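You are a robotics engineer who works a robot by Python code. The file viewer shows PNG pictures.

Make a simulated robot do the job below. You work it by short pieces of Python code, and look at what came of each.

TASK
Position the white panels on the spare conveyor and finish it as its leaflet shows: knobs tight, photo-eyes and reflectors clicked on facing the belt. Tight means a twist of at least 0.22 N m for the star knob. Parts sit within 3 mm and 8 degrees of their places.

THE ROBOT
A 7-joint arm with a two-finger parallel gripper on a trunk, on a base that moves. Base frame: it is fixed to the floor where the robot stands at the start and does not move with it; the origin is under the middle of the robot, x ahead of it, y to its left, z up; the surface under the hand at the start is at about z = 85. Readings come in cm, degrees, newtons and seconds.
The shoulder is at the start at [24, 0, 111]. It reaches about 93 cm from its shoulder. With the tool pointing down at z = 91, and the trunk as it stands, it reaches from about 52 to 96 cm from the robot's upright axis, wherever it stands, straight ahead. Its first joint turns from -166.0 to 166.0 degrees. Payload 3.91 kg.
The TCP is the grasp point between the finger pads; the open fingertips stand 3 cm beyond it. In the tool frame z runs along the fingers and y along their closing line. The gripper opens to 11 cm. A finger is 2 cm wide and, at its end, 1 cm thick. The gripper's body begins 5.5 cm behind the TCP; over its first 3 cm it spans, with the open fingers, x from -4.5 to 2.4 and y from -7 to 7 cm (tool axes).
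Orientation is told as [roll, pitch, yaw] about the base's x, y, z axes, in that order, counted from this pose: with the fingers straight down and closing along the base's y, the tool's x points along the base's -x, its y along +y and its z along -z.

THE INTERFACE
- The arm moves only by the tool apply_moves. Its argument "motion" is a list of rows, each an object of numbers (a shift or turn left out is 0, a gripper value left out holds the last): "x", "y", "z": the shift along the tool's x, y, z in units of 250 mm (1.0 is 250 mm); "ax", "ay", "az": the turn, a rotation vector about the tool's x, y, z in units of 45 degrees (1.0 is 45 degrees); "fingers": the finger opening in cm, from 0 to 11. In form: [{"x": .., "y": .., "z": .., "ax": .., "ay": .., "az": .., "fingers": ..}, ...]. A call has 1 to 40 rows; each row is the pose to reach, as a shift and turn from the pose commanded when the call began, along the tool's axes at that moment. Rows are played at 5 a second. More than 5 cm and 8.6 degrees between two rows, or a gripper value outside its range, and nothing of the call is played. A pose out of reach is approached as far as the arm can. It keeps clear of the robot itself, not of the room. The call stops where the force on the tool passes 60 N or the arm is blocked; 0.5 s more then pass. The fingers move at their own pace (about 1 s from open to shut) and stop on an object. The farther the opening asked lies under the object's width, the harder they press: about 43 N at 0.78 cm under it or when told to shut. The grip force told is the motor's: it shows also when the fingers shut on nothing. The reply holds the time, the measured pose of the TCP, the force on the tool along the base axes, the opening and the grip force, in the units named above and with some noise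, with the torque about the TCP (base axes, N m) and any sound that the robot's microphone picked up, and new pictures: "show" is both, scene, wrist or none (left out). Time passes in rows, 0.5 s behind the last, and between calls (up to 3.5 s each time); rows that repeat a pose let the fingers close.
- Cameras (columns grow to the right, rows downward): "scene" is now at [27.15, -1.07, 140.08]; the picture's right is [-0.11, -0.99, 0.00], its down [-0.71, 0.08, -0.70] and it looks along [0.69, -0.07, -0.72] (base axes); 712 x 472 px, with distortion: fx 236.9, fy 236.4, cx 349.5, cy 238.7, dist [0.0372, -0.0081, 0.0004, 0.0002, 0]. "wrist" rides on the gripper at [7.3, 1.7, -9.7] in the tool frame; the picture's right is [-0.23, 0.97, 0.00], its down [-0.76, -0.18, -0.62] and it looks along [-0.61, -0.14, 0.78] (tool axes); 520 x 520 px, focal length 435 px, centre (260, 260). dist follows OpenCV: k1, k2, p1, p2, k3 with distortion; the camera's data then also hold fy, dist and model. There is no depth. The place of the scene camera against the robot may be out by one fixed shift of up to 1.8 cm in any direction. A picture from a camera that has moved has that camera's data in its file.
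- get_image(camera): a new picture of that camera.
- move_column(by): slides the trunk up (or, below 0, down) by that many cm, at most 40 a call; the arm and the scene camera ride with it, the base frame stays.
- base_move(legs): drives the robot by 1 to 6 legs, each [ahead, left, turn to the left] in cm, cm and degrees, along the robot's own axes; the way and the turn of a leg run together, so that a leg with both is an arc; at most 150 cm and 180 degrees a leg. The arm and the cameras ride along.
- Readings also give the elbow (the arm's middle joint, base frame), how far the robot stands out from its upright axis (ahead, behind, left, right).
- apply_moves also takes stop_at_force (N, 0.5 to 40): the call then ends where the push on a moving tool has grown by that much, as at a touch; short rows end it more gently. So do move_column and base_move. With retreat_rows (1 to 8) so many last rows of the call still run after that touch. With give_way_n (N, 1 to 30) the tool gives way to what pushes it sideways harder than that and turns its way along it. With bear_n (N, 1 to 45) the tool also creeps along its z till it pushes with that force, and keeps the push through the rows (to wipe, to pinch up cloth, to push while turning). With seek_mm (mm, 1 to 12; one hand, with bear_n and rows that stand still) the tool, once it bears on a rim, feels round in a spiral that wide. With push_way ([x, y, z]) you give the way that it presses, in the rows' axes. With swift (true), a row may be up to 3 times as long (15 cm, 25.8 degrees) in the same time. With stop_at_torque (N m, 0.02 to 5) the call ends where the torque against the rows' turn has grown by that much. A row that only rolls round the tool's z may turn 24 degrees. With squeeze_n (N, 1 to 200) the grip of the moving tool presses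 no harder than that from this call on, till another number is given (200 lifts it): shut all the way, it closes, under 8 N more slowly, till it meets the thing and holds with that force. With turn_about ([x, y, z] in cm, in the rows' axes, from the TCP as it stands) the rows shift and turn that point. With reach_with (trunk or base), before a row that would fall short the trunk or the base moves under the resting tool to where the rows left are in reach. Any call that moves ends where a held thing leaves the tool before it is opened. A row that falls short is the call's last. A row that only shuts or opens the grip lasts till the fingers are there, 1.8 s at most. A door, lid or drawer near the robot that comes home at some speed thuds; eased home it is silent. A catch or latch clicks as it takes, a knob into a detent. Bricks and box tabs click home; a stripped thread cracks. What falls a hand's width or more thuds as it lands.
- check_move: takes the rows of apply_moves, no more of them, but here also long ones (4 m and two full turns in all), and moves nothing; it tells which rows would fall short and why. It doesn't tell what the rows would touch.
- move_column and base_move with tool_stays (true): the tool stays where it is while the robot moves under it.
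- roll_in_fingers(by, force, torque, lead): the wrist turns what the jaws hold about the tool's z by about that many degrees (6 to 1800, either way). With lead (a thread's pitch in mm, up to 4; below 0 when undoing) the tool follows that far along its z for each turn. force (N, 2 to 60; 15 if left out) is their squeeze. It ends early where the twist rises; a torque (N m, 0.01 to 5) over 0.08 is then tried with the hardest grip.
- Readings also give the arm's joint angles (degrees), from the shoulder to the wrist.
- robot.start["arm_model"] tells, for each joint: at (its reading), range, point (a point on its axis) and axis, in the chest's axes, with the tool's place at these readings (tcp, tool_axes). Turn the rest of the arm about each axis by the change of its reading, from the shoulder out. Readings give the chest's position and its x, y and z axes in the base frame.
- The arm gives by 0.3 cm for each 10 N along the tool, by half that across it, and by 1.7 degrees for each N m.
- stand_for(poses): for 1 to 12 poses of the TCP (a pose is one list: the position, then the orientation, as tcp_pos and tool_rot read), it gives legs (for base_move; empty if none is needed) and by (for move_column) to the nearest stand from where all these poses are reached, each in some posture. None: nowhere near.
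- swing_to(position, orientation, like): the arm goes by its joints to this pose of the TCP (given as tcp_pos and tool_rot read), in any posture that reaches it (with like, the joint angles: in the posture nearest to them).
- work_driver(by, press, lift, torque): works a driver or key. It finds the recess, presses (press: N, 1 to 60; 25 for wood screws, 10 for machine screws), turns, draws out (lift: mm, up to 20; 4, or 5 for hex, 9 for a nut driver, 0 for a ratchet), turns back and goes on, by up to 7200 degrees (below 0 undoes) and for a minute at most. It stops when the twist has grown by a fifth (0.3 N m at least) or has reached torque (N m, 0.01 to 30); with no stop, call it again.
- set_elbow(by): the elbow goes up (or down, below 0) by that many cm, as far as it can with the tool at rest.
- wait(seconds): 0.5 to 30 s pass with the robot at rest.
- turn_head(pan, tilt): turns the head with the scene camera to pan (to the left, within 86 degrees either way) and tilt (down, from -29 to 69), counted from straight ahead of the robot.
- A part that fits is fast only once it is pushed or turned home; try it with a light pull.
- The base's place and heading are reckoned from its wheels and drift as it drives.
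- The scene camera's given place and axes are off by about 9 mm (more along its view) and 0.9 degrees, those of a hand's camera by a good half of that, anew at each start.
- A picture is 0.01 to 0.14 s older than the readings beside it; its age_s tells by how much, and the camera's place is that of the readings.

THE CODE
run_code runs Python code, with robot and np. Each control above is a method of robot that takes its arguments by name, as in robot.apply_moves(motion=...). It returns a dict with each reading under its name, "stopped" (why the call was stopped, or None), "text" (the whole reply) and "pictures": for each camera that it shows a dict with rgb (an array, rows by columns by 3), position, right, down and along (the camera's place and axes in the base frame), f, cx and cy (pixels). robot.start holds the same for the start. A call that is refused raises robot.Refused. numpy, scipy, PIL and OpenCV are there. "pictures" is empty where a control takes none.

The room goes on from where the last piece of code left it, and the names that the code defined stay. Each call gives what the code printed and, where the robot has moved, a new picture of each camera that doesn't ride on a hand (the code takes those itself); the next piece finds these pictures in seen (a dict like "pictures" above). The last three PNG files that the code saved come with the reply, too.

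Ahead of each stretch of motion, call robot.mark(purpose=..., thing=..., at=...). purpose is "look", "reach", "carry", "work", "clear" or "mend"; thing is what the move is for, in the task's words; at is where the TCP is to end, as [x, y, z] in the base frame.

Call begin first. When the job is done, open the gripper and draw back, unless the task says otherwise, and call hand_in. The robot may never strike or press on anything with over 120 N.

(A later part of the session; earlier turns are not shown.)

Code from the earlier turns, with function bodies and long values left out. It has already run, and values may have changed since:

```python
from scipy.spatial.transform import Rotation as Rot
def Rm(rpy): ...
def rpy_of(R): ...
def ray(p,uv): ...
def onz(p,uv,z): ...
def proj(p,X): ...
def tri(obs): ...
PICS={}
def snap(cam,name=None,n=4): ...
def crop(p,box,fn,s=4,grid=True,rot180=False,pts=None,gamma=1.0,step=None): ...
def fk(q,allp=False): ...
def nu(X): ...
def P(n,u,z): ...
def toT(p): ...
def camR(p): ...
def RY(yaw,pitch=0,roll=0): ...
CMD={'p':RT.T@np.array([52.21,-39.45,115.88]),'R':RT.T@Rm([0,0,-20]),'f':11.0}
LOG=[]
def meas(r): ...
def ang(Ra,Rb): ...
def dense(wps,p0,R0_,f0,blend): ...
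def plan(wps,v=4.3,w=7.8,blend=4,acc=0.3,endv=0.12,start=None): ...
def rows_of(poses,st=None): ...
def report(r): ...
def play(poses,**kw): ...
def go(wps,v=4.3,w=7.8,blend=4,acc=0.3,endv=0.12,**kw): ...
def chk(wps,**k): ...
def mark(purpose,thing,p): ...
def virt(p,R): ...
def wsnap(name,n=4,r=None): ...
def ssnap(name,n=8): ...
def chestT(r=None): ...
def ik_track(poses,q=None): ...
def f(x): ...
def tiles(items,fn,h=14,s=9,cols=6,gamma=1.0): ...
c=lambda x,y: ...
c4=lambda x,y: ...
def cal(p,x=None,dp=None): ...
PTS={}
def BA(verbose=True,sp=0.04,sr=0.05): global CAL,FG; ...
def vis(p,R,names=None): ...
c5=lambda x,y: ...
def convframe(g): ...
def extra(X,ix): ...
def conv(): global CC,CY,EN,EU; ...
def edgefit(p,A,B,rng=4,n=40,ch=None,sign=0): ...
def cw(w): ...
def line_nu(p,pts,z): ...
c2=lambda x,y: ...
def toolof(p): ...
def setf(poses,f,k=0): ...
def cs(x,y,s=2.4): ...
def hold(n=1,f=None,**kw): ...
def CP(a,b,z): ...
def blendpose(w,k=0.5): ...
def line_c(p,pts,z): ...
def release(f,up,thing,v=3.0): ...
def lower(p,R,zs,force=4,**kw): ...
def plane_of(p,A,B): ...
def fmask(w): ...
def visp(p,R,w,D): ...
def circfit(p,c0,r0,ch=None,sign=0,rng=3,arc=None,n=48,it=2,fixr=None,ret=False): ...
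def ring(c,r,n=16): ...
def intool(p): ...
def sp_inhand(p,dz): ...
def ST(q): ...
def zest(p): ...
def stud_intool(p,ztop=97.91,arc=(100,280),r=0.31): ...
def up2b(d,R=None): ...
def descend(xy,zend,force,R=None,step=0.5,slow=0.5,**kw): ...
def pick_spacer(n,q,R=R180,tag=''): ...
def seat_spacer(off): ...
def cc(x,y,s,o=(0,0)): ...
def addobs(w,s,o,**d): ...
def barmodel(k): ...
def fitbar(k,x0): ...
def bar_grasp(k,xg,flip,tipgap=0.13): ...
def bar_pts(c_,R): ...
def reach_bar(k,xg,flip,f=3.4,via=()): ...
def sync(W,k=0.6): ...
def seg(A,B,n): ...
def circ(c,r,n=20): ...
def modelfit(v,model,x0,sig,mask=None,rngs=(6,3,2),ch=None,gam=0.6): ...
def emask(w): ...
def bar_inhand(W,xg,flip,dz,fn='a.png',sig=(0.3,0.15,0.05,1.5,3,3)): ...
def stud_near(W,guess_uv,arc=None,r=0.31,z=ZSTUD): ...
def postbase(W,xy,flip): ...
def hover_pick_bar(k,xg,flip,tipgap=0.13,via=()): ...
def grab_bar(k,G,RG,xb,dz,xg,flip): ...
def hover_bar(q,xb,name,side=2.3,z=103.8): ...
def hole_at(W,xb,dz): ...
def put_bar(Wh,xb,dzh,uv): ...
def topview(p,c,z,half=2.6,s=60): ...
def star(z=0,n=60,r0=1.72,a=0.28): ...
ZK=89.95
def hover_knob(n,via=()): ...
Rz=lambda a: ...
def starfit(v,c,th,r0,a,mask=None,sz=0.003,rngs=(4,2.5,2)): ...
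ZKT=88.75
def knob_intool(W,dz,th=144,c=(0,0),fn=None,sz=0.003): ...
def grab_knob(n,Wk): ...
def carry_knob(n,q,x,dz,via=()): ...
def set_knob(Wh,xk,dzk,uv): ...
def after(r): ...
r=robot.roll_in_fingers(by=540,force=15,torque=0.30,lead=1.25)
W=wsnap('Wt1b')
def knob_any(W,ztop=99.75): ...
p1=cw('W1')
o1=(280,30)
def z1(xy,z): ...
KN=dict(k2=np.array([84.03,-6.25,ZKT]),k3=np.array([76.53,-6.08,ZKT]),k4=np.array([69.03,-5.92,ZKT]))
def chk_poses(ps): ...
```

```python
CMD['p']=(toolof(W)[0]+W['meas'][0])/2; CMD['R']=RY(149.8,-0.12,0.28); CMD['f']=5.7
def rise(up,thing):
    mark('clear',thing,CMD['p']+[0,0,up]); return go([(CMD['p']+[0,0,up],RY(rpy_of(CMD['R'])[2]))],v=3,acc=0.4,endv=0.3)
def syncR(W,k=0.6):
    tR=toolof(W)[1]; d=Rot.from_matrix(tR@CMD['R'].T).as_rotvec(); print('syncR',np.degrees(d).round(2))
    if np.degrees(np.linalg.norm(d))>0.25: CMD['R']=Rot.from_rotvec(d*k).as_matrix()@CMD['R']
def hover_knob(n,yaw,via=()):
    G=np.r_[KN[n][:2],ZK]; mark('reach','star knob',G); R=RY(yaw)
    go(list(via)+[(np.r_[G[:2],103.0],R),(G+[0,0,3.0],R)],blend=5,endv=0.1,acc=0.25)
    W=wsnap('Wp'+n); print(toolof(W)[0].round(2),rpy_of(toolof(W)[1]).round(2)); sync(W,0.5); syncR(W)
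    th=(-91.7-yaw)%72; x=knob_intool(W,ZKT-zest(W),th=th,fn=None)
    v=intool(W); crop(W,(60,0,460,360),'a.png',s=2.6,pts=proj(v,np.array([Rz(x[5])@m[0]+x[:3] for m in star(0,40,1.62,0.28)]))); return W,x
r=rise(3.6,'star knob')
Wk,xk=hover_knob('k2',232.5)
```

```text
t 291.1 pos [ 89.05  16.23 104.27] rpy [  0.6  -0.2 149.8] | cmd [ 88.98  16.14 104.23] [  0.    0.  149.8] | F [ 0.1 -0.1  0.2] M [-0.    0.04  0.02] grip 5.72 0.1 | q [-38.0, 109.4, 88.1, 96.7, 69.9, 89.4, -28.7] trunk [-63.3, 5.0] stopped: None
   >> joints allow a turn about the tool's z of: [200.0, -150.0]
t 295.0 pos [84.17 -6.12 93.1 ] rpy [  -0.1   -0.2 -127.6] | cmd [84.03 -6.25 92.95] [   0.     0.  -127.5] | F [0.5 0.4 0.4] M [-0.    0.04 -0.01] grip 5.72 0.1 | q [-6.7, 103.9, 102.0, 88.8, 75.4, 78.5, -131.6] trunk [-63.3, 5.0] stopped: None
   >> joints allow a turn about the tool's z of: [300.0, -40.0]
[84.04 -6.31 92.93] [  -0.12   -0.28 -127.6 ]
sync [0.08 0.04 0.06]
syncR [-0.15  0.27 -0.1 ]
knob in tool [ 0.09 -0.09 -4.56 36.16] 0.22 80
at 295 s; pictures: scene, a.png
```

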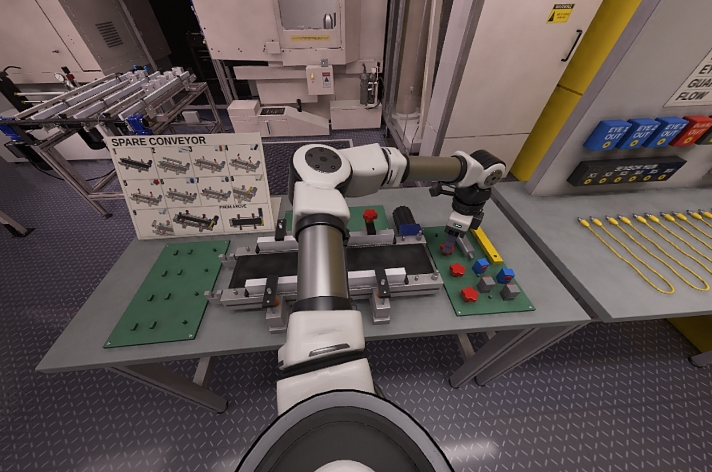

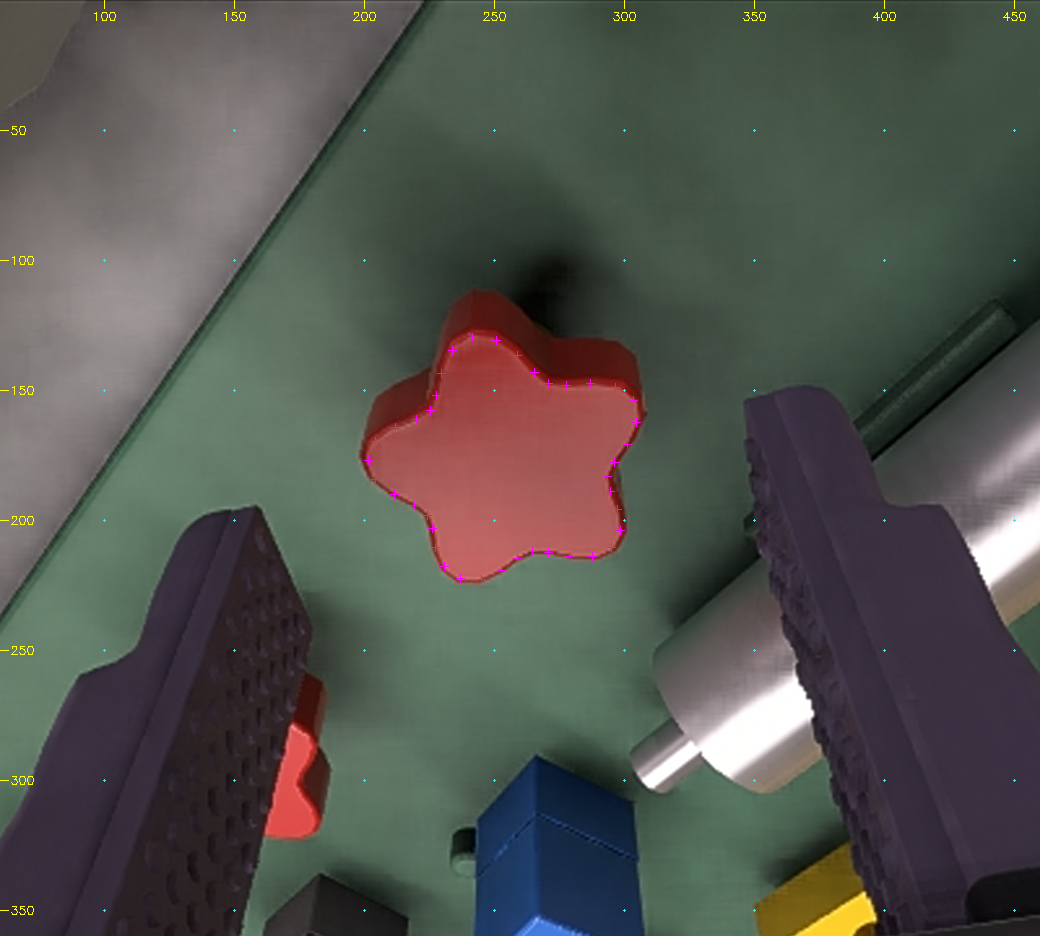

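```python
def grab_knob(n,Wk,x):
    x0=hole_at(Wk,x,ZKT-zest(Wk)); print('centre',x0.round(2)); assert np.abs(x0[:2]).max()<0.45
    p0=CMD['p'].copy(); d=up2b(x0[:2]); R=RY(rpy_of(CMD['R'])[2]); dzz=p0[2]-ZK
    r=play([(p0+d*min(1,t*2.5)-[0,0,dzz*t],R,CMD['f']) for t in(0.15,0.31,0.47,0.63,0.79,0.92,1.0)],stop_at_force=5); assert r['stopped'] is None
    r=hold(1,0.0,squeeze_n=200); assert 3.3<r['grip_width']<4.1
    W=wsnap('Wg'+n); dz=ZKT-zest(W); x=knob_intool(W,dz,th=x[5]); h=hole_at(W,x,dz); print('held',h.round(2)); x[:3]=h; return x,dz
def carry_knob(n,q,x,dz,yaw,via=()):
    R=RY(yaw); H=np.r_[ST(q)[:2],106.6]-up2b(x[:2],R); mark('carry','star knob',np.r_[H[:2],101.3])
    go([(np.r_[CMD['p'][:2],107.5],None)]+list(via)+[(H+[0,0,1.5],R),(H,R)],blend=[7]+[5]*len(via)+[0.75],acc=0.25)
    W=wsnap('Wh'+n); x=knob_intool(W,dz,th=x[5],fn=None); p=cal(W); uv=proj(p,PTS['stud'+q])[0]; print('pred',uv.round(1),toolof(W)[0].round(2),rpy_of(toolof(W)[1]).round(2))
    v=intool(W); pts=proj(v,np.array([Rz(x[5])@m[0]+x[:3] for m in star(0,40,1.62,0.28)]))
    crop(W,(170,70,350,290),'a.png',s=4.5,pts=np.vstack([pts,proj(p,ring(PTS['stud'+q],0.31,8))])); return W,x,uv
xk,dzk=grab_knob('k2',Wk,xk)
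S_=ST('FL'); print(chk_poses([(np.r_[KN['k2'][:2],107.5],232.5),(np.r_[S_[:2],106.6],298),(np.r_[S_[:2],101.2],298)]+[(np.r_[S_[:2],101.0],298-a) for a in range(36,325,36)]))
Wh,xk,uv=carry_knob('k2','FL',xk,dzk,298)
```

```text
centre [-0.07 -0.05 -4.24]
t 296.7 pos [84.09 -6.13 89.99] rpy [  -0.1   -0.2 -127.6] | cmd [84.08 -6.15 89.95] [   0.     0.  -127.6] | F [-0.3 -0.5  0.4] M [-0.    0.04  0.  ] grip 5.72 0.0 | q [-6.2, 101.7, 104.2, 88.8, 77.5, 76.2, -132.0] trunk [-63.3, 5.0] stopped: None
   >> joints allow a turn about the tool's z of: [300.0, -40.0]
t 297.7 pos [84.09 -6.12 90.  ] rpy [  -0.1   -0.2 -127.5] | cmd [84.08 -6.15 89.95] [   0.     0.  -127.6] | F [ 0.1  0.4 -0.9] M [-0.01 -0.01 -0.04] grip 3.65 42.4 | q [-6.2, 101.7, 104.2, 88.8, 77.5, 76.2, -132.0] trunk [-63.3, 5.0] stopped: None
   >> mean force: [0.01, 0.19, 0.15]
   >> joints allow a turn about the tool's z of: [300.0, -40.0]
knob in tool [ 0.03 -0.04 -1.26 35.67] 0.28 66
held [ 0.03 -0.04 -1.26]
would fall short: row 10, 11, 12 (row 10: joint 2, 7 at its end (1 is at the shoulder); short by 0.2 cm and 78.0 degrees; another posture of the arm reaches the last pose; with reach_with the robot looks for a place from which the rows are in reach)
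t 301.9 pos [ 89.61  40.44 106.66] rpy [  0.    0.  -62.1] | cmd [ 89.67  40.23 106.6 ] [  0.   0. -62.] | F [ 0.5 -0.1 -1.2] M [-0.    0.01  0.02] grip 3.65 43.4 | q [-63.3, 109.0, 85.0, 93.1, 70.7, 93.7, -149.3] trunk [-63.3, 5.0] stopped: None
   >> joints allow a turn about the tool's z of: [320.0, -30.0]
knob in tool [ 0.01  0.02 -1.26 35.72] 0.38 66
pred [257.4 132. ] [ 89.64  40.3  106.68] [ -0.04  -0.09 -62.06]
at 302 s; pictures: scene, a.png
```

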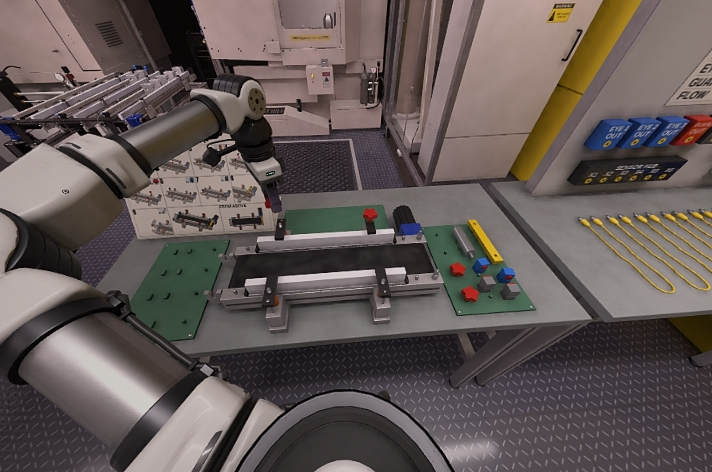

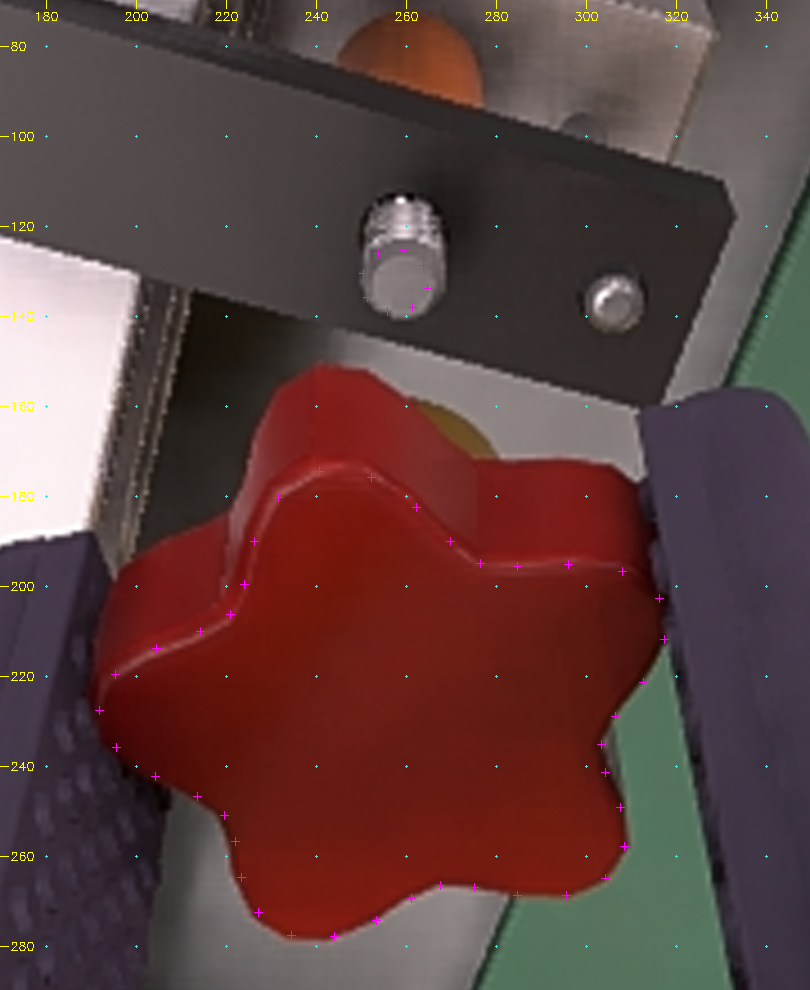

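```python
r,W=set_knob(Wh,xk,dzk,(258.7,133))
def roll_rows(total,step=22,dz=0,ramp=(0.35,0.7)):
    st=list(ramp); n=max(1,int(np.ceil((abs(total)-2*sum(st)*step)/step))); w=np.array(st+[1]*n+st[::-1]); a=np.cumsum(w)/w.sum()
    return [dict(az=float(total*t/45),**({'z':float(dz*t/25)} if dz else {})) for t in a]
print(robot.check_move(motion=roll_rows(324,dz=0.11))['text']); print(robot.check_move(motion=roll_rows(288,dz=0.11))['text'])
```

```text
stud [ 0.15  0.02 -8.76] [[259.  133.4]] knob [ 0.01  0.02 -1.26] move [ 0.06 -0.12  0.  ]
t 305.7 pos [ 89.76  40.25 101.57] rpy [  0.1   0.1 -62.1] | cmd [ 89.76  40.25 101.57] [  0.   0. -62.] | F [-0.1  2.6 -0.3] M [ 0.06 -0.03  0.01] grip 3.65 43.6 | q [-63.3, 105.8, 89.0, 95.9, 74.3, 89.4, -150.7] trunk [-63.2, 5.1] stopped: stopped in row 16: the force on the tool changed by as much as was asked; the commanded pose now lies on the row's line, as far along as the tool got
   >> joints allow a turn about the tool's z of: [320.0, -30.0]
   >> stopped in row 16: the force on the tool changed by as much as was asked; the commanded pose now lies on the row's line, as far along as the tool got
boss bottom 97.24 stud top 97.89
every row is in reach
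every row is in reach
at 306 s; pictures: scene, a.png, b.png
```

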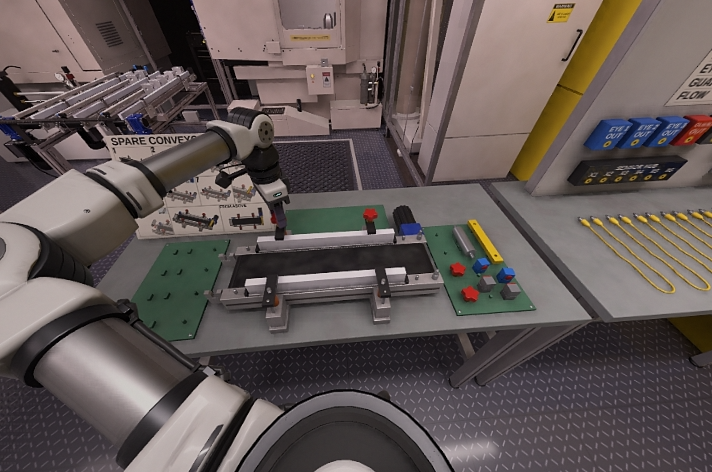

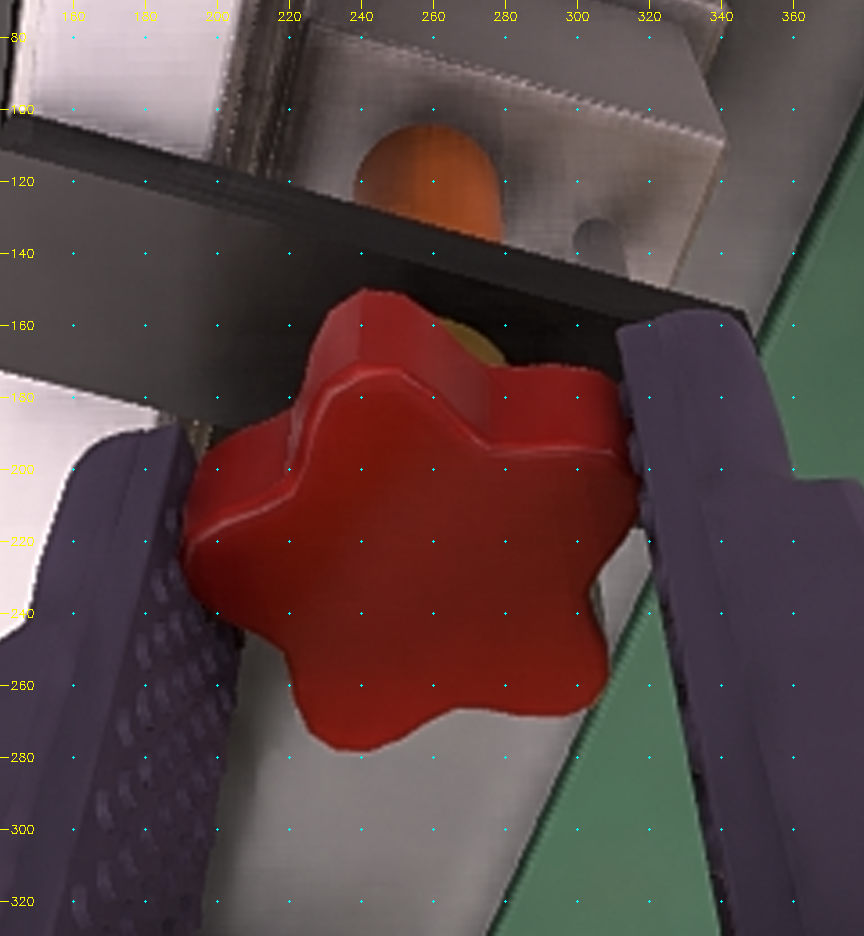

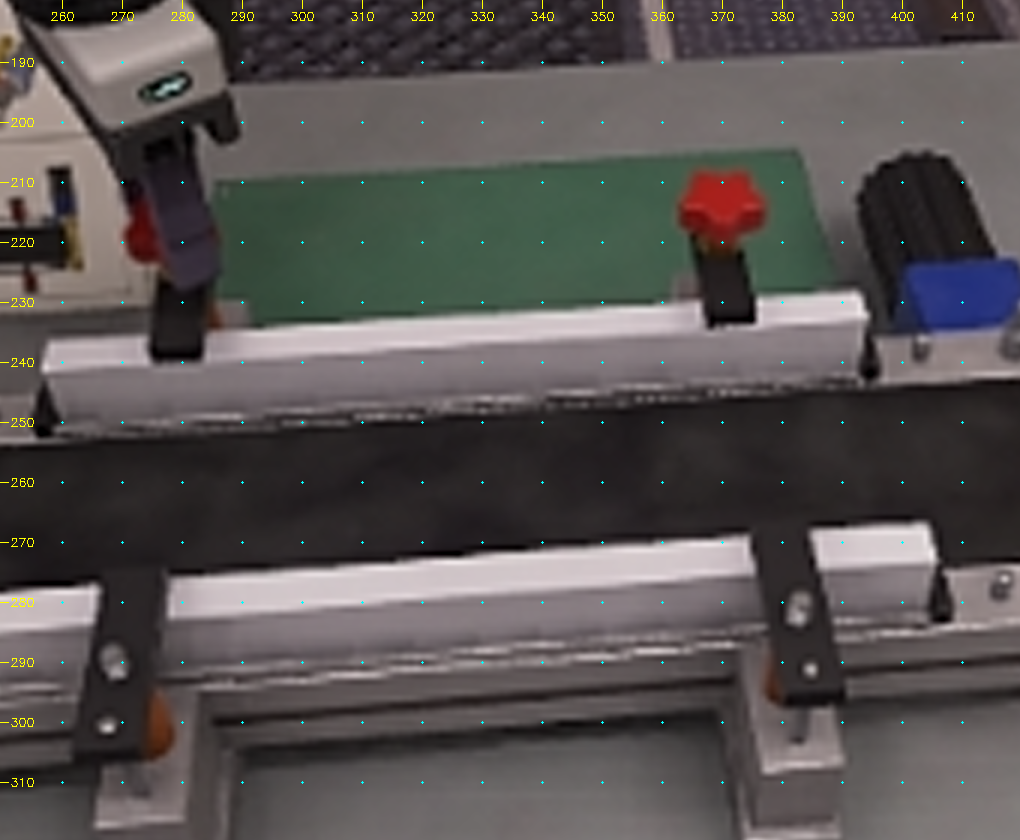

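```python
def do_rows(rows,**kw):
    r=robot.apply_moves(motion=rows,**kw); LOG.append(r); last=rows[-1]
    if r['stopped'] is None:
        CMD['p']=CMD['p']+CMD['R']@(25*np.array([last.get(k,0) for k in 'xyz'])); CMD['R']=CMD['R']@Rot.from_rotvec(np.radians(45*np.array([last.get(k,0) for k in('ax','ay','az')]))).as_matrix()
    else:
        y=rpy_of(meas(r)[1])[2]; CMD['R']=RY(y)
    for q in rows:
        if 'fingers' in q: CMD['f']=q['fingers']
    report(r); return r
mark('work','star knob',CMD['p']-[0,0,0.5])
try:
    r=do_rows(roll_rows(324,dz=0.18),squeeze_n=15,stop_at_torque=0.2)
except robot.Refused as e: print('refused',e)
W=wsnap('Wr1'); print(toolof(W)[0].round(2),rpy_of(toolof(W)[1]).round(1)); crop(W,(140,70,380,330),'a.png',s=3.6); x=knob_any(W,ztop=100.13)
```

```text
t 309.4 pos [ 89.75  40.24 101.47] rpy [  0.    0.  -25.9] | cmd [ 89.73  40.11 101.32] [  0.   0. -26.] | F [4.4 3.1 4.1] M [0.05 0.01 0.05] grip 3.71 14.7 | q [-62.1, 94.7, 79.1, 95.9, 84.2, 100.4, 171.1] trunk [-63.2, 5.1] stopped: None
   >> joints allow a turn about the tool's z of: [0.0, -350.0]
[ 89.69  40.16 101.41] [  0.   0. -26.]
knob [ 0.01  0.02 -1.27 34.87] lobe heading 8.9 0.37
at 309 s; pictures: scene, a.png
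```

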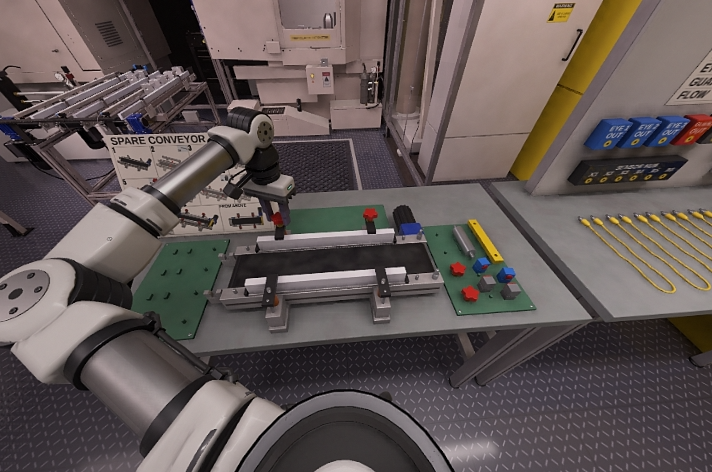

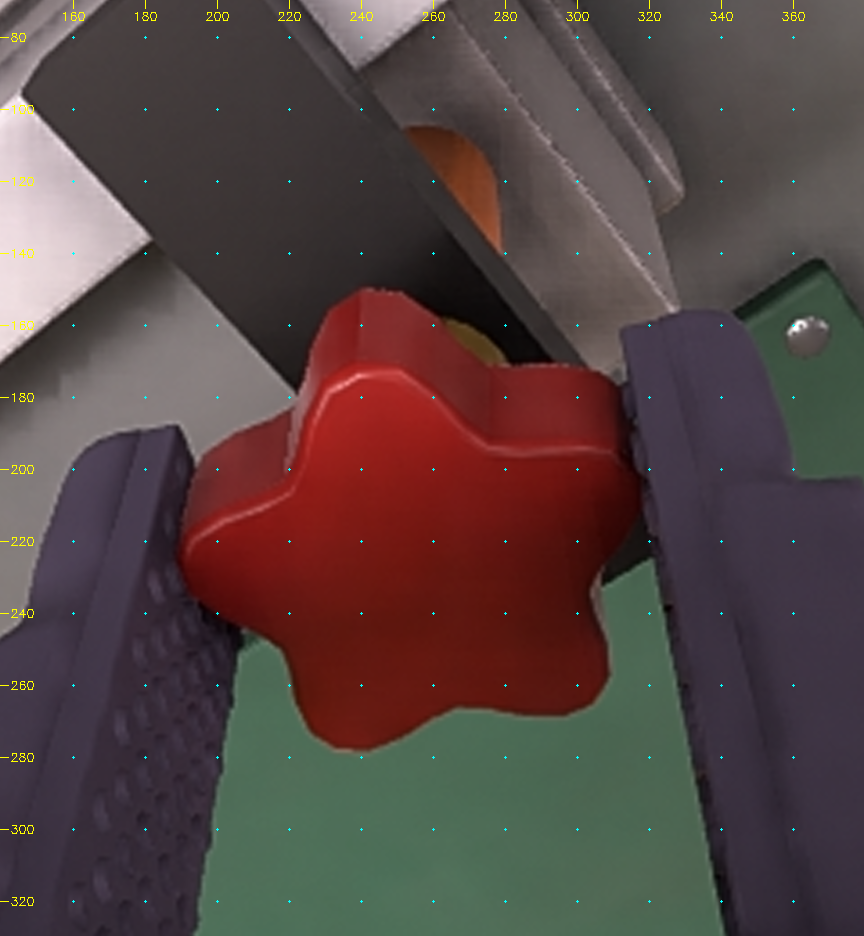

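```python
def regrip(back,dxy=(0,0),dz=0.0,opening=4.8):
    d=CMD['R'].T@np.array([dxy[0],dxy[1],dz])/25
    rows=[dict(fingers=opening)]+roll_rows(-back,step=23,ramp=(0.5,))
    n=len(rows)-1
    for i,q in enumerate(rows[1:]):
        t=(i+1)/n; q.update(x=float(d[0]*t),y=float(d[1]*t),z=float(d[2]*t),fingers=opening)
    rows.append(dict(rows[-1],fingers=0.0))
    return do_rows(rows)
def stroke(a,step=22,dz=None,tq=0.2):
    return do_rows(roll_rows(a,step=step,dz=a/360*0.125 if dz is None else dz),stop_at_torque=tq)
tot=324
r=regrip(324,(0.05,0.04),0.06)
for i in range(3):
    r=stroke(324,step=22 if i<2 else 14,tq=0.15); 
    if r['stopped']: break
    tot+=324
    if i<2: r=regrip(324)
print(tot)
W=wsnap('Wr2'); print(toolof(W)[0].round(2),rpy_of(toolof(W)[1]).round(1)); crop(W,(140,70,380,330),'a.png',s=3.6); x=knob_any(W,ztop=99.8)
```

```text
t 315.4 pos [ 89.84  40.13 101.35] rpy [ -0.1   0.  -61.7] | cmd [ 89.78  40.15 101.38] [  0.   0. -62.] | F [ 0.5  0.6 -0.4] M [-0.01  0.02 -0.02] grip 3.7 12.2 | q [-63.0, 110.9, 93.8, 95.7, 69.4, 84.5, -149.3] trunk [-63.0, 5.2] stopped: None
   >> joints allow a turn about the tool's z of: [320.0, -30.0]
t 319.2 pos [ 89.79  40.19 101.33] rpy [  0.1  -0.2 -25.9] | cmd [ 89.78  40.15 101.27] [  0.   0. -26.] | F [ 3.6  1.4 -0.2] M [-0.04  0.05  0.04] grip 3.7 12.3 | q [-62.0, 93.3, 78.3, 96.2, 85.6, 101.0, 171.0] trunk [-63.0, 5.2] stopped: None
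   >> joints allow a turn about the tool's z of: [0.0, -350.0]
t 325.2 pos [ 89.75  40.19 101.3 ] rpy [ -0.1  -0.1 -61.7] | cmd [ 89.78  40.15 101.27] [  0.   0. -62.] | F [1.3 1.2 1.3] M [ 0.    0.14 -0.04] grip 3.7 12.6 | q [-63.0, 112.1, 95.0, 95.9, 68.3, 83.1, -148.9] trunk [-63.0, 5.2] stopped: None
   >> joints allow a turn about the tool's z of: [320.0, -30.0]
t 328.9 pos [ 89.76  40.14 101.21] rpy [ -0.1  -0.1 -25.9] | cmd [ 89.78  40.15 101.16] [  0.   0. -26.] | F [2.8 0.6 0.9] M [ 0.01 -0.17  0.04] grip 3.7 12.6 | q [-62.0, 94.1, 78.8, 95.8, 84.6, 100.6, 171.2] trunk [-63.0, 5.2] stopped: None
   >> joints allow a turn about the tool's z of: [0.0, -350.0]
t 334.6 pos [ 89.75  40.12 101.21] rpy [ -0.1  -0.1 -61.8] | cmd [ 89.78  40.15 101.16] [  0.   0. -62.] | F [4.3 1.4 0.3] M [ 0.    0.09 -0.02] grip 3.7 12.3 | q [-63.0, 111.6, 94.6, 95.9, 68.8, 83.7, -149.0] trunk [-63.0, 5.2] stopped: None
   >> joints allow a turn about the tool's z of: [320.0, -30.0]
t 340.2 pos [ 89.7   40.13 101.02] rpy [  0.    0.  -25.9] | cmd [ 89.78  40.15 101.04] [  0.   0. -26.] | F [0.5 4.3 0.6] M [0.02 0.02 0.04] grip 3.7 12.2 | q [-62.1, 94.4, 79.2, 95.9, 84.4, 100.2, 171.2] trunk [-63.0, 5.2] stopped: None
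   >> joints allow a turn about the tool's z of: [0.0, -350.0]
1296
[ 89.79  40.24 101.05] [  0.   -0.1 -25.9]
knob [-0.02  0.01 -1.24 72.29] lobe heading 46.4 0.35
at 340 s; pictures: scene, a.png
```

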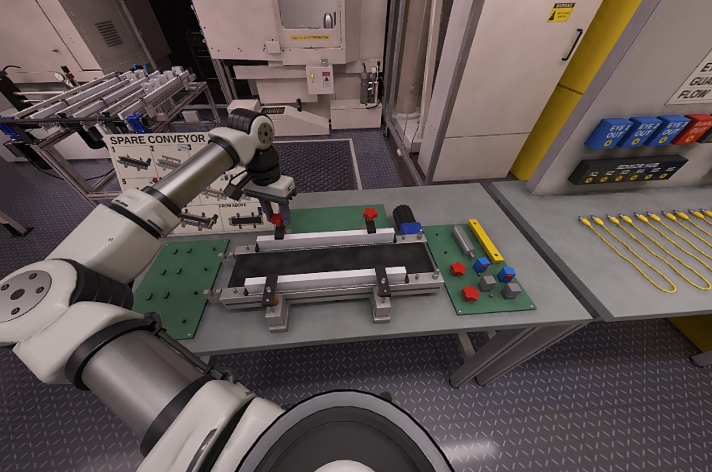

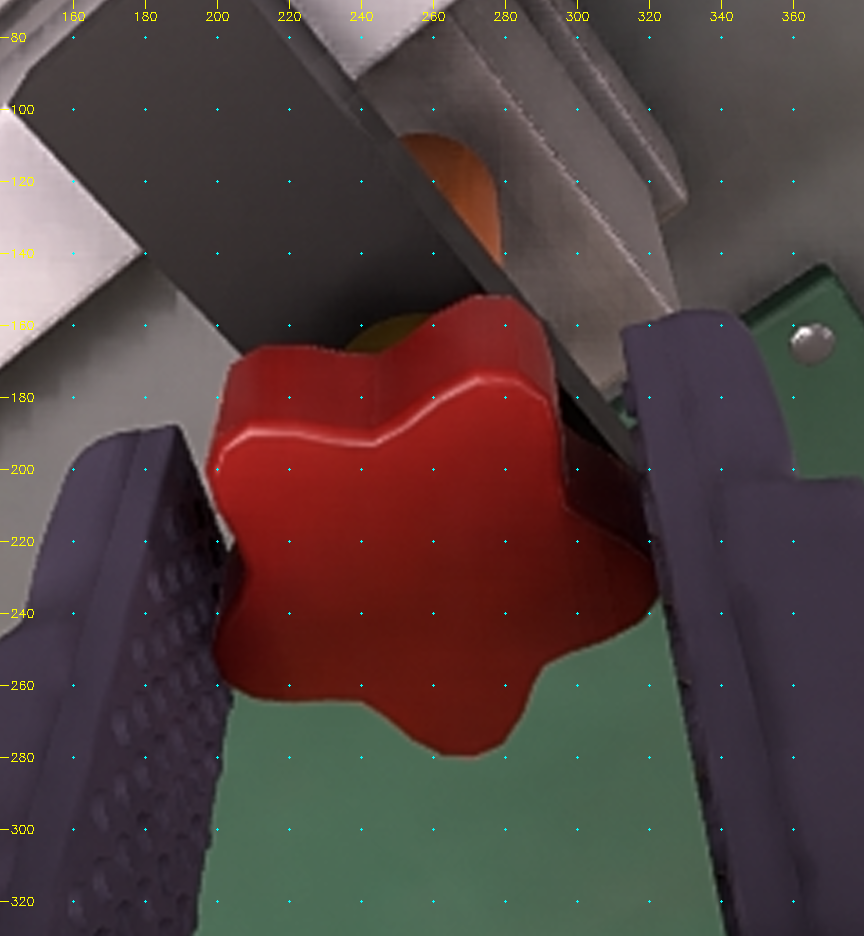

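```python
r=regrip(324)
y0=rpy_of(meas(r)[1])[2]
r=stroke(270,step=7.2,tq=0.16,dz=0.07)
print('turned',(y0-rpy_of(meas(r)[1])[2])%360)
W=wsnap('Wr3'); print(toolof(W)[0].round(2),rpy_of(toolof(W)[1]).round(1)); crop(W,(140,70,380,330),'a.png',s=3.6); x=knob_any(W,ztop=99.75)
```

```text
t 345.6 pos [ 89.68  40.11 101.04] rpy [  0.1  -0.1 -61.8] | cmd [ 89.78  40.15 101.04] [  0.   0. -62.] | F [-0.1  0.7 -0.4] M [-0.03 -0.04  0.04] grip 3.7 12.7 | q [-63.2, 111.2, 94.4, 96.1, 69.3, 83.6, -149.2] trunk [-63.0, 5.2] stopped: None
   >> joints allow a turn about the tool's z of: [320.0, -30.0]
t 351.0 pos [ 89.67  40.16 100.98] rpy [  0.1  -0.4 141.5] | cmd [ 89.78  40.15 101.04] [  0.    0.  141.5] | F [-0.7  2.3  0. ] M [-0.01  0.1  -0.11] grip 3.7 12.2 | q [-62.8, 100.4, 84.7, 95.8, 79.0, 94.5, 4.7] trunk [-62.9, 5.3] stopped: stopped in row 24: the torque grew by the amount asked; the commanded pose is now the measured one
   >> joints allow a turn about the tool's z of: [160.0, -180.0]
   >> stopped in row 24: the torque grew by the amount asked; the commanded pose is now the measured one
turned 156.7
[ 89.68  40.3  100.91] [  0.1  -0.4 141.5]
knob [-0.03 -0.   -1.23 37.17] lobe heading 34.6 0.27
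at 351 s; pictures: scene, a.png
```

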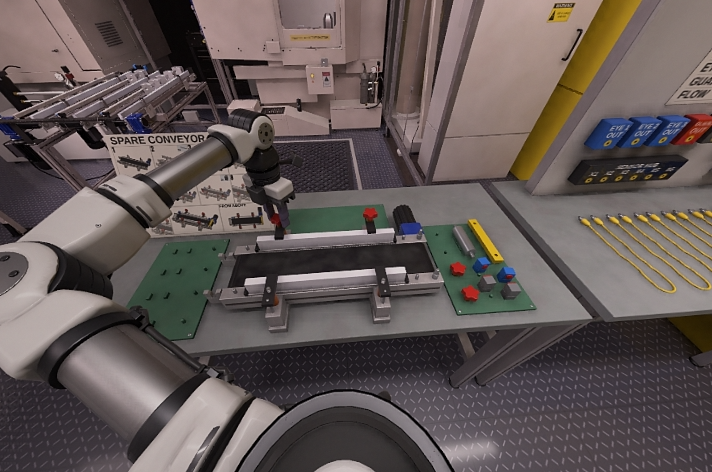

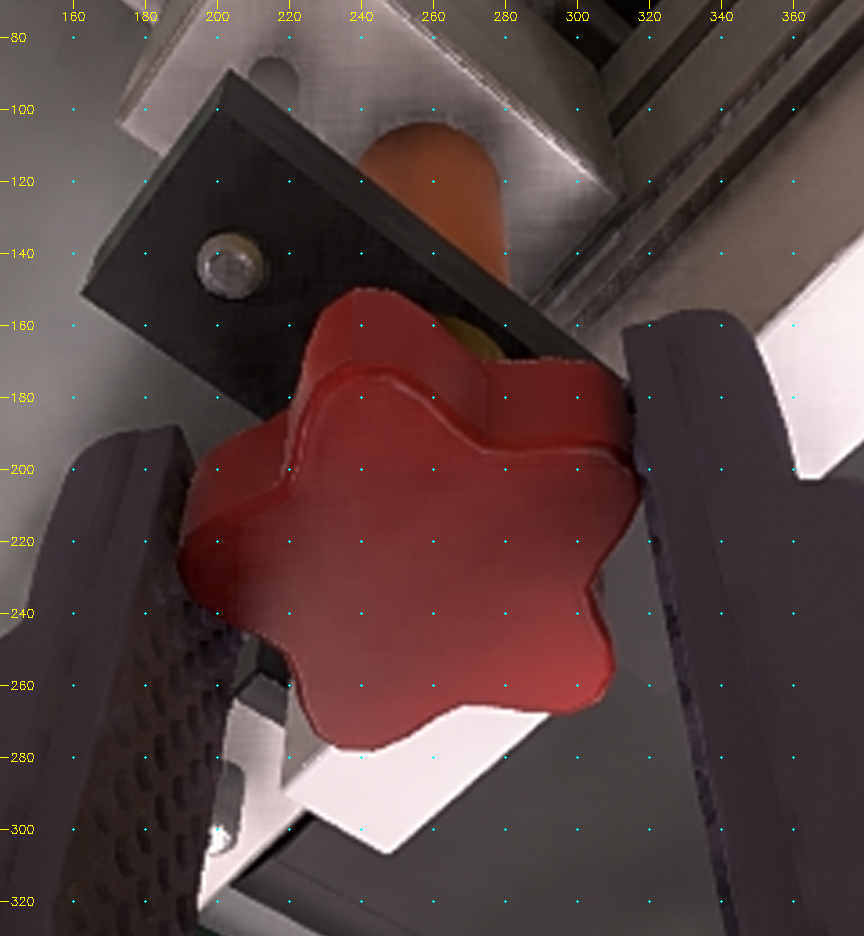

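```python
CMD['p']=(toolof(W)[0]+W['meas'][0])/2
rows=[dict(fingers=0.0)]+[dict(az=a/45,fingers=0.0) for a in(0.7,1.4,2.0,2.5,2.5,2.5)]
r=do_rows(rows,squeeze_n=200,stop_at_torque=0.55)
W=wsnap('Wr4'); x=knob_any(W,ztop=99.75)
```

```text
t 352.6 pos [ 89.68  40.17 100.98] rpy [  0.   -0.3 139.4] | cmd [ 89.68  40.23 100.95] [  0.   0. 139.] | F [-0.7  0.9  2.4] M [-0.01  0.04  0.16] grip 3.7 40.3 | q [-62.8, 100.3, 84.6, 95.7, 79.1, 94.6, 6.8] trunk [-62.9, 5.3] stopped: None
   >> mean force: [0.72, 0.06, 3.04]
   >> joints allow a turn about the tool's z of: [160.0, -180.0]
knob [-0.02  0.   -1.23 37.52] lobe heading 33.0 0.32
at 353 s; pictures: scene
```

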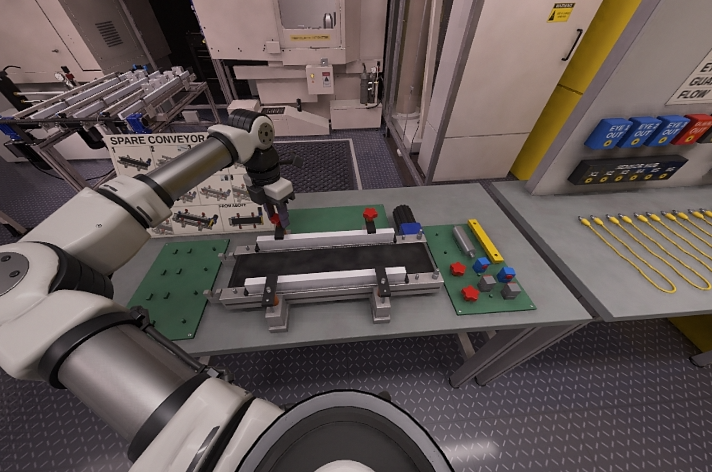

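```python
r=do_rows([dict(az=a/45) for a in(1.5,3,4.5,6,7.5,9,10,10,10)],stop_at_torque=0.3)
W=wsnap('Wr5'); x=knob_any(W,ztop=99.75)
```

```text
t 355.3 pos [ 89.68  40.16 100.98] rpy [  0.1  -0.4 129.4] | cmd [ 89.68  40.23 100.95] [  0.   0. 129.] | F [-0.2  3.7  0.6] M [-0.12  0.13  0.28] grip 3.64 41.0 | q [-62.7, 99.8, 84.2, 95.8, 79.6, 95.1, 16.5] trunk [-62.9, 5.3] stopped: None
   >> mean force: [1.11, 2.9, 0.46]
   >> joints allow a turn about the tool's z of: [150.0, -190.0]
knob [-0.05  0.01 -1.2  37.47] lobe heading 23.0 0.29
at 355 s; pictures: scene
```

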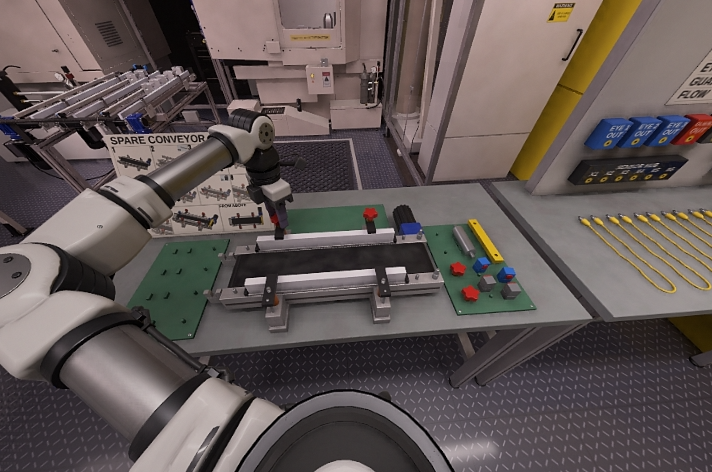

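```python
r=do_rows([dict(az=a/45) for a in(1.7,3.4,5,5,5)],stop_at_torque=0.3)
CMD['p']=meas(r)[0]*0.5+CMD['p']*0.5; CMD['R']=RY(rpy_of(CMD['R'])[2])
r=release(5.7,3.8,'star knob')
Wk,xk=hover_knob('k3',232.5,via=[(np.array([80,8,104.7]),RY(205))])
```

```text
t 356.8 pos [ 89.68  40.16 100.98] rpy [  0.2  -0.6 124.7] | cmd [ 89.68  40.23 100.95] [  0.   0. 124.] | F [-1.7  2.1  0.2] M [ 0.23 -0.07  0.29] grip 3.64 41.0 | q [-62.6, 99.7, 84.1, 95.7, 79.8, 95.4, 21.2] trunk [-62.9, 5.3] stopped: None
   >> mean force: [-1.78, 3.12, 0.34]
   >> joints allow a turn about the tool's z of: [150.0, -200.0]
t 358.5 pos [ 89.76  39.93 104.96] rpy [  0.2  -0.5 123.8] | cmd [ 89.68  40.19 104.76] [  0.   0. 124.] | F [1.2 0.  0.2] M [-0.04 -0.    0.02] grip 5.69 0.1 | q [-62.2, 102.5, 81.2, 93.8, 76.9, 98.2, 22.7] trunk [-62.9, 5.3] stopped: None
   >> joints allow a turn about the tool's z of: [150.0, -200.0]
t 363.0 pos [76.4  -6.13 92.92] rpy [  -0.4    0.  -127.4] | cmd [76.53 -6.08 92.95] [   0.     0.  -127.5] | F [-0.5  0.5  0. ] M [ 0.    0.   -0.01] grip 5.69 0.1 | q [-9.0, 103.9, 98.1, 102.6, 77.7, 79.4, -144.1] trunk [-62.9, 5.3] stopped: None
   >> joints allow a turn about the tool's z of: [310.0, -30.0]
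[76.37 -6.1  93.03] [  -0.44    0.03 -127.45]
sync [-0.14 -0.04  0.02]
syncR [0.3  0.33 0.05]
knob in tool [-0.09  0.04 -4.22 36.57] 0.43 74
at 363 s; pictures: scene, a.png
```

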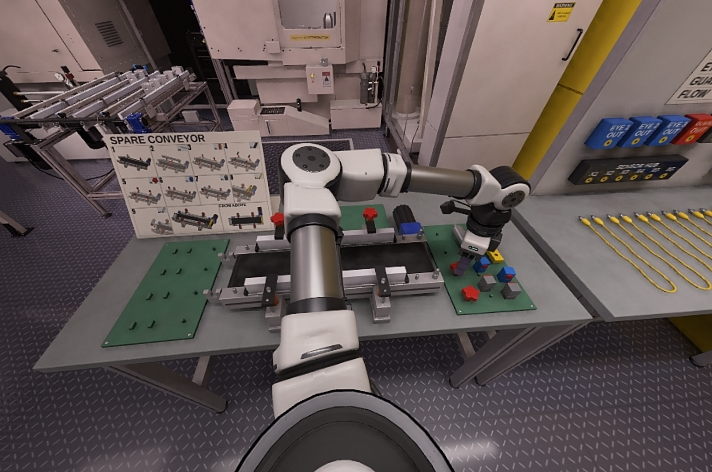

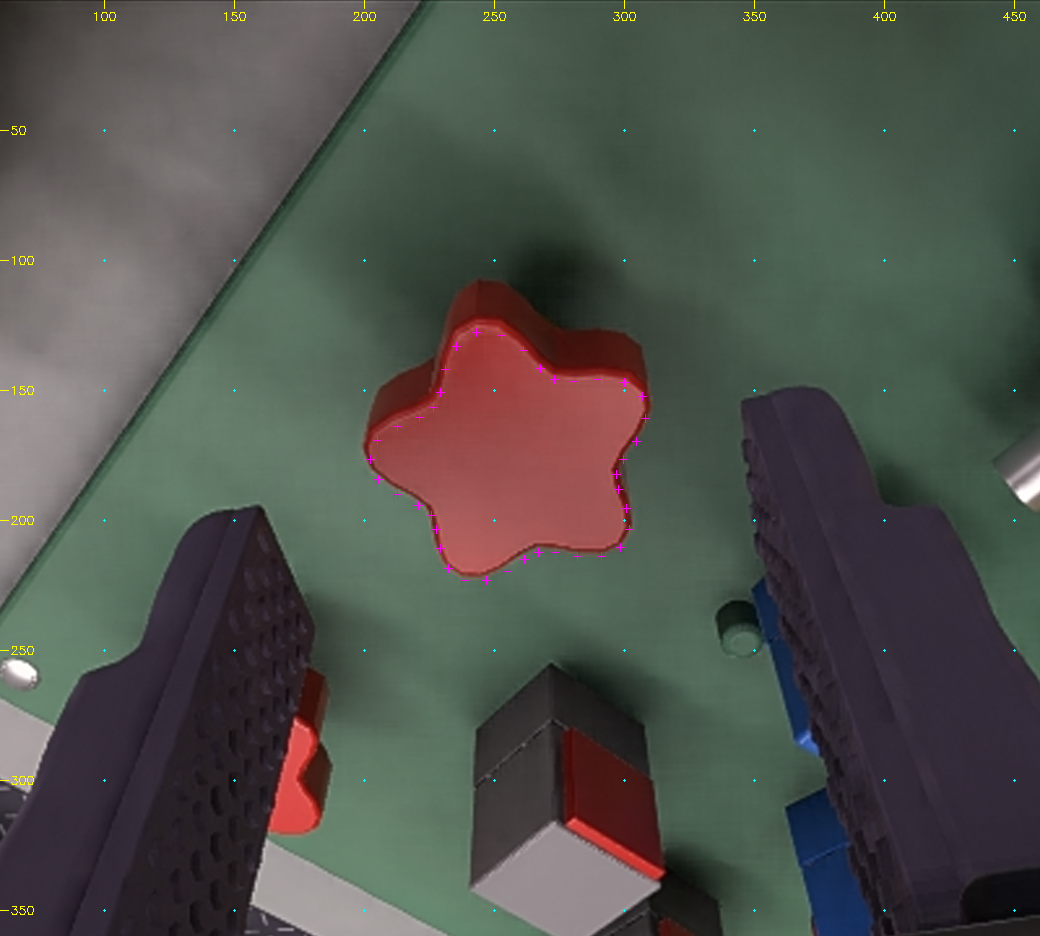

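```python
def knob_intool(W,dz,th=144,c=(0,0),fn=None,sz=0.003):
    v=intool(W); best=None
    for dx in(0,-0.1,0.1,-0.2,0.2,-0.3,0.3):
        out=starfit(v,[c[0]+dx,c[1],dz],th,1.62,0.28,emask(W['grip']),sz=sz,rngs=(3,2,1.5)); sc=out[2]/(0.25+out[1])
        if best is None or sc>best[0]: best=(sc,out)
    x,e,n,pts=best[1]; print('knob in tool',x[[0,1,2,5]].round(2),round(e,2),n)
    return x
xk=knob_intool(Wk,ZKT-zest(Wk),th=36)
xk,dzk=grab_knob('k3',Wk,xk)
S_=ST('NL'); print(chk_poses([(np.r_[KN['k3'][:2],107.5],232.5),(np.r_[S_[:2],108],292),(np.r_[S_[:2],106.6],292),(np.r_[S_[:2],101.2],292)]))
```

```text
knob in tool [-0.17  0.02 -4.22 35.67] 0.24 80
centre [-0.17  0.02 -4.22]
t 364.9 pos [76.64 -5.91 90.07] rpy [  -0.4   -0.1 -127.4] | cmd [76.58 -5.98 89.95] [   0.     0.  -127.5] | F [-0.1 -0.8 -0.2] M [0.02 0.02 0.01] grip 5.69 0.0 | q [-8.6, 101.8, 100.9, 102.7, 80.3, 77.1, -144.4] trunk [-62.9, 5.3] stopped: None
   >> joints allow a turn about the tool's z of: [310.0, -30.0]
t 365.7 pos [76.65 -5.91 90.06] rpy [  -0.4    0.  -127.4] | cmd [76.58 -5.98 89.95] [   0.     0.  -127.5] | F [-0.3 -0.5  0.5] M [-0.   -0.02 -0.02] grip 3.65 42.7 | q [-8.6, 101.8, 100.9, 102.7, 80.3, 77.1, -144.4] trunk [-62.9, 5.3] stopped: None
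   >> mean force: [-0.15, 0.11, 0.09]
   >> joints allow a turn about the tool's z of: [310.0, -30.0]
knob in tool [ 0.12 -0.05 -1.36 35.41] 0.27 68
held [ 0.02 -0.03 -1.21]
every row is in reach
at 366 s; pictures: scene
```

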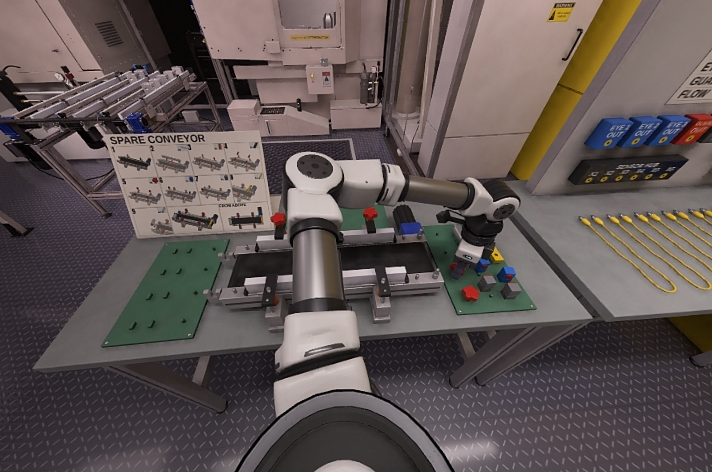

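```python
syncR(PICS['Wgk3'],0.35)
Wh,xk,uv=carry_knob('k3','NL',xk,dzk,292,via=[(np.array([74,20,108]),RY(262))])
```

```text
syncR [0.17 0.27 0.12]
t 369.8 pos [ 69.75  40.89 106.69] rpy [ -0.2  -0.3 -68.2] | cmd [ 69.75  40.7  106.6 ] [  0.   0. -68.] | F [ 0.9 -0.2  0.3] M [-0.04  0.01  0.  ] grip 3.65 42.9 | q [-92.1, 104.9, 69.0, 129.1, 65.0, 95.9, -153.0] trunk [-62.9, 5.3] stopped: None
   >> joints allow a turn about the tool's z of: [330.0, -20.0]
knob in tool [-0.15  0.01 -1.05 35.39] 0.27 66
pred [257.7 132.6] [ 69.73  40.81 106.6 ] [ -0.15  -0.32 -68.16]
at 370 s; pictures: scene, a.png
```

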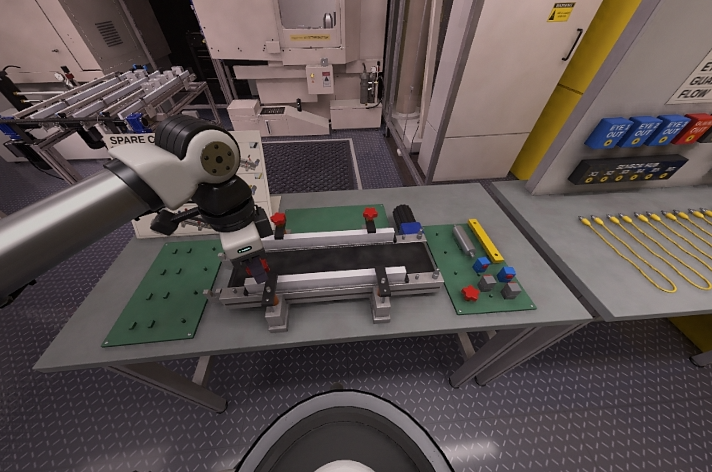

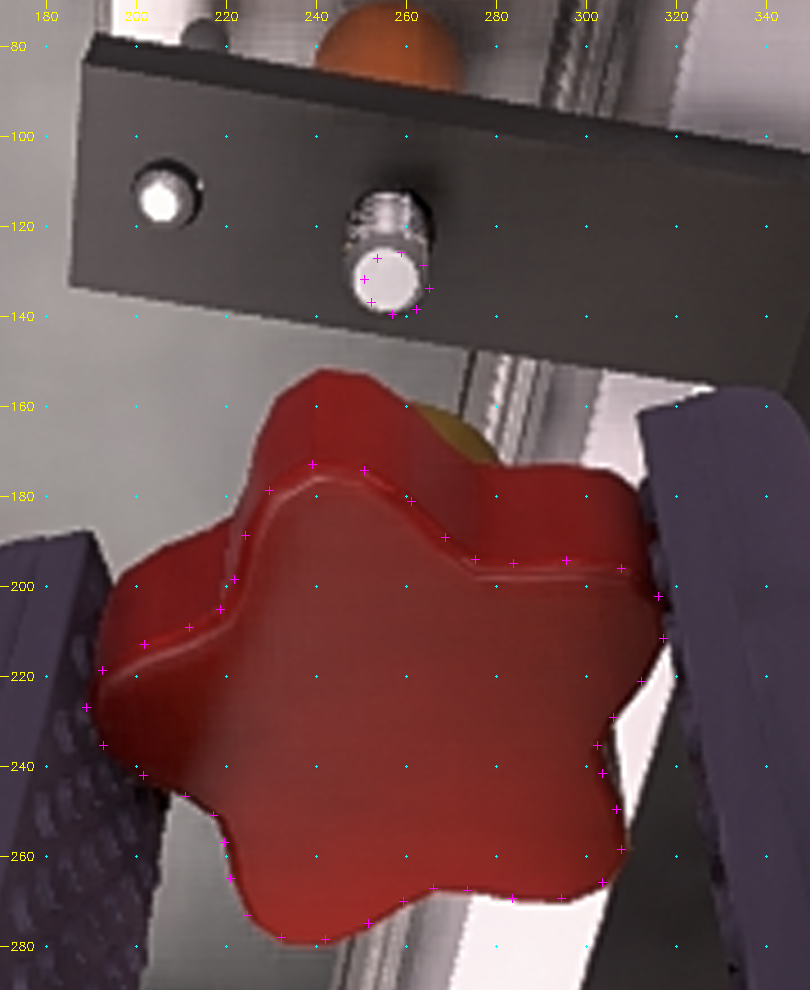

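```python
xk[:3]=[0.0,-0.01,-1.22]
r,W=set_knob(Wh,xk,dzk,(255.5,131.7))
print(robot.check_move(motion=roll_rows(324,dz=0.11))['text'])
```

```text
stud [ 0.04 -0.12 -8.74] [[255.2 131.8]] knob [-0.   -0.01 -1.22] move [-0.09 -0.08  0.  ]
t 373.5 pos [ 69.66  40.75 101.52] rpy [ -0.2  -0.1 -68.2] | cmd [ 69.66  40.75 101.52] [  0.   0. -68.] | F [-3.1  2.  -0.6] M [ 0.03  0.06 -0.02] grip 3.65 43.1 | q [-92.1, 102.2, 76.0, 132.6, 71.2, 91.8, -154.0] trunk [-62.8, 5.4] stopped: stopped in row 15: the force on the tool changed by as much as was asked; the commanded pose now lies on the row's line, as far along as the tool got
   >> joints allow a turn about the tool's z of: [330.0, -20.0]
   >> stopped in row 15: the force on the tool changed by as much as was asked; the commanded pose now lies on the row's line, as far along as the tool got
boss bottom 97.27 stud top 97.89
every row is in reach
at 373 s; pictures: scene, a.png, b.png
```

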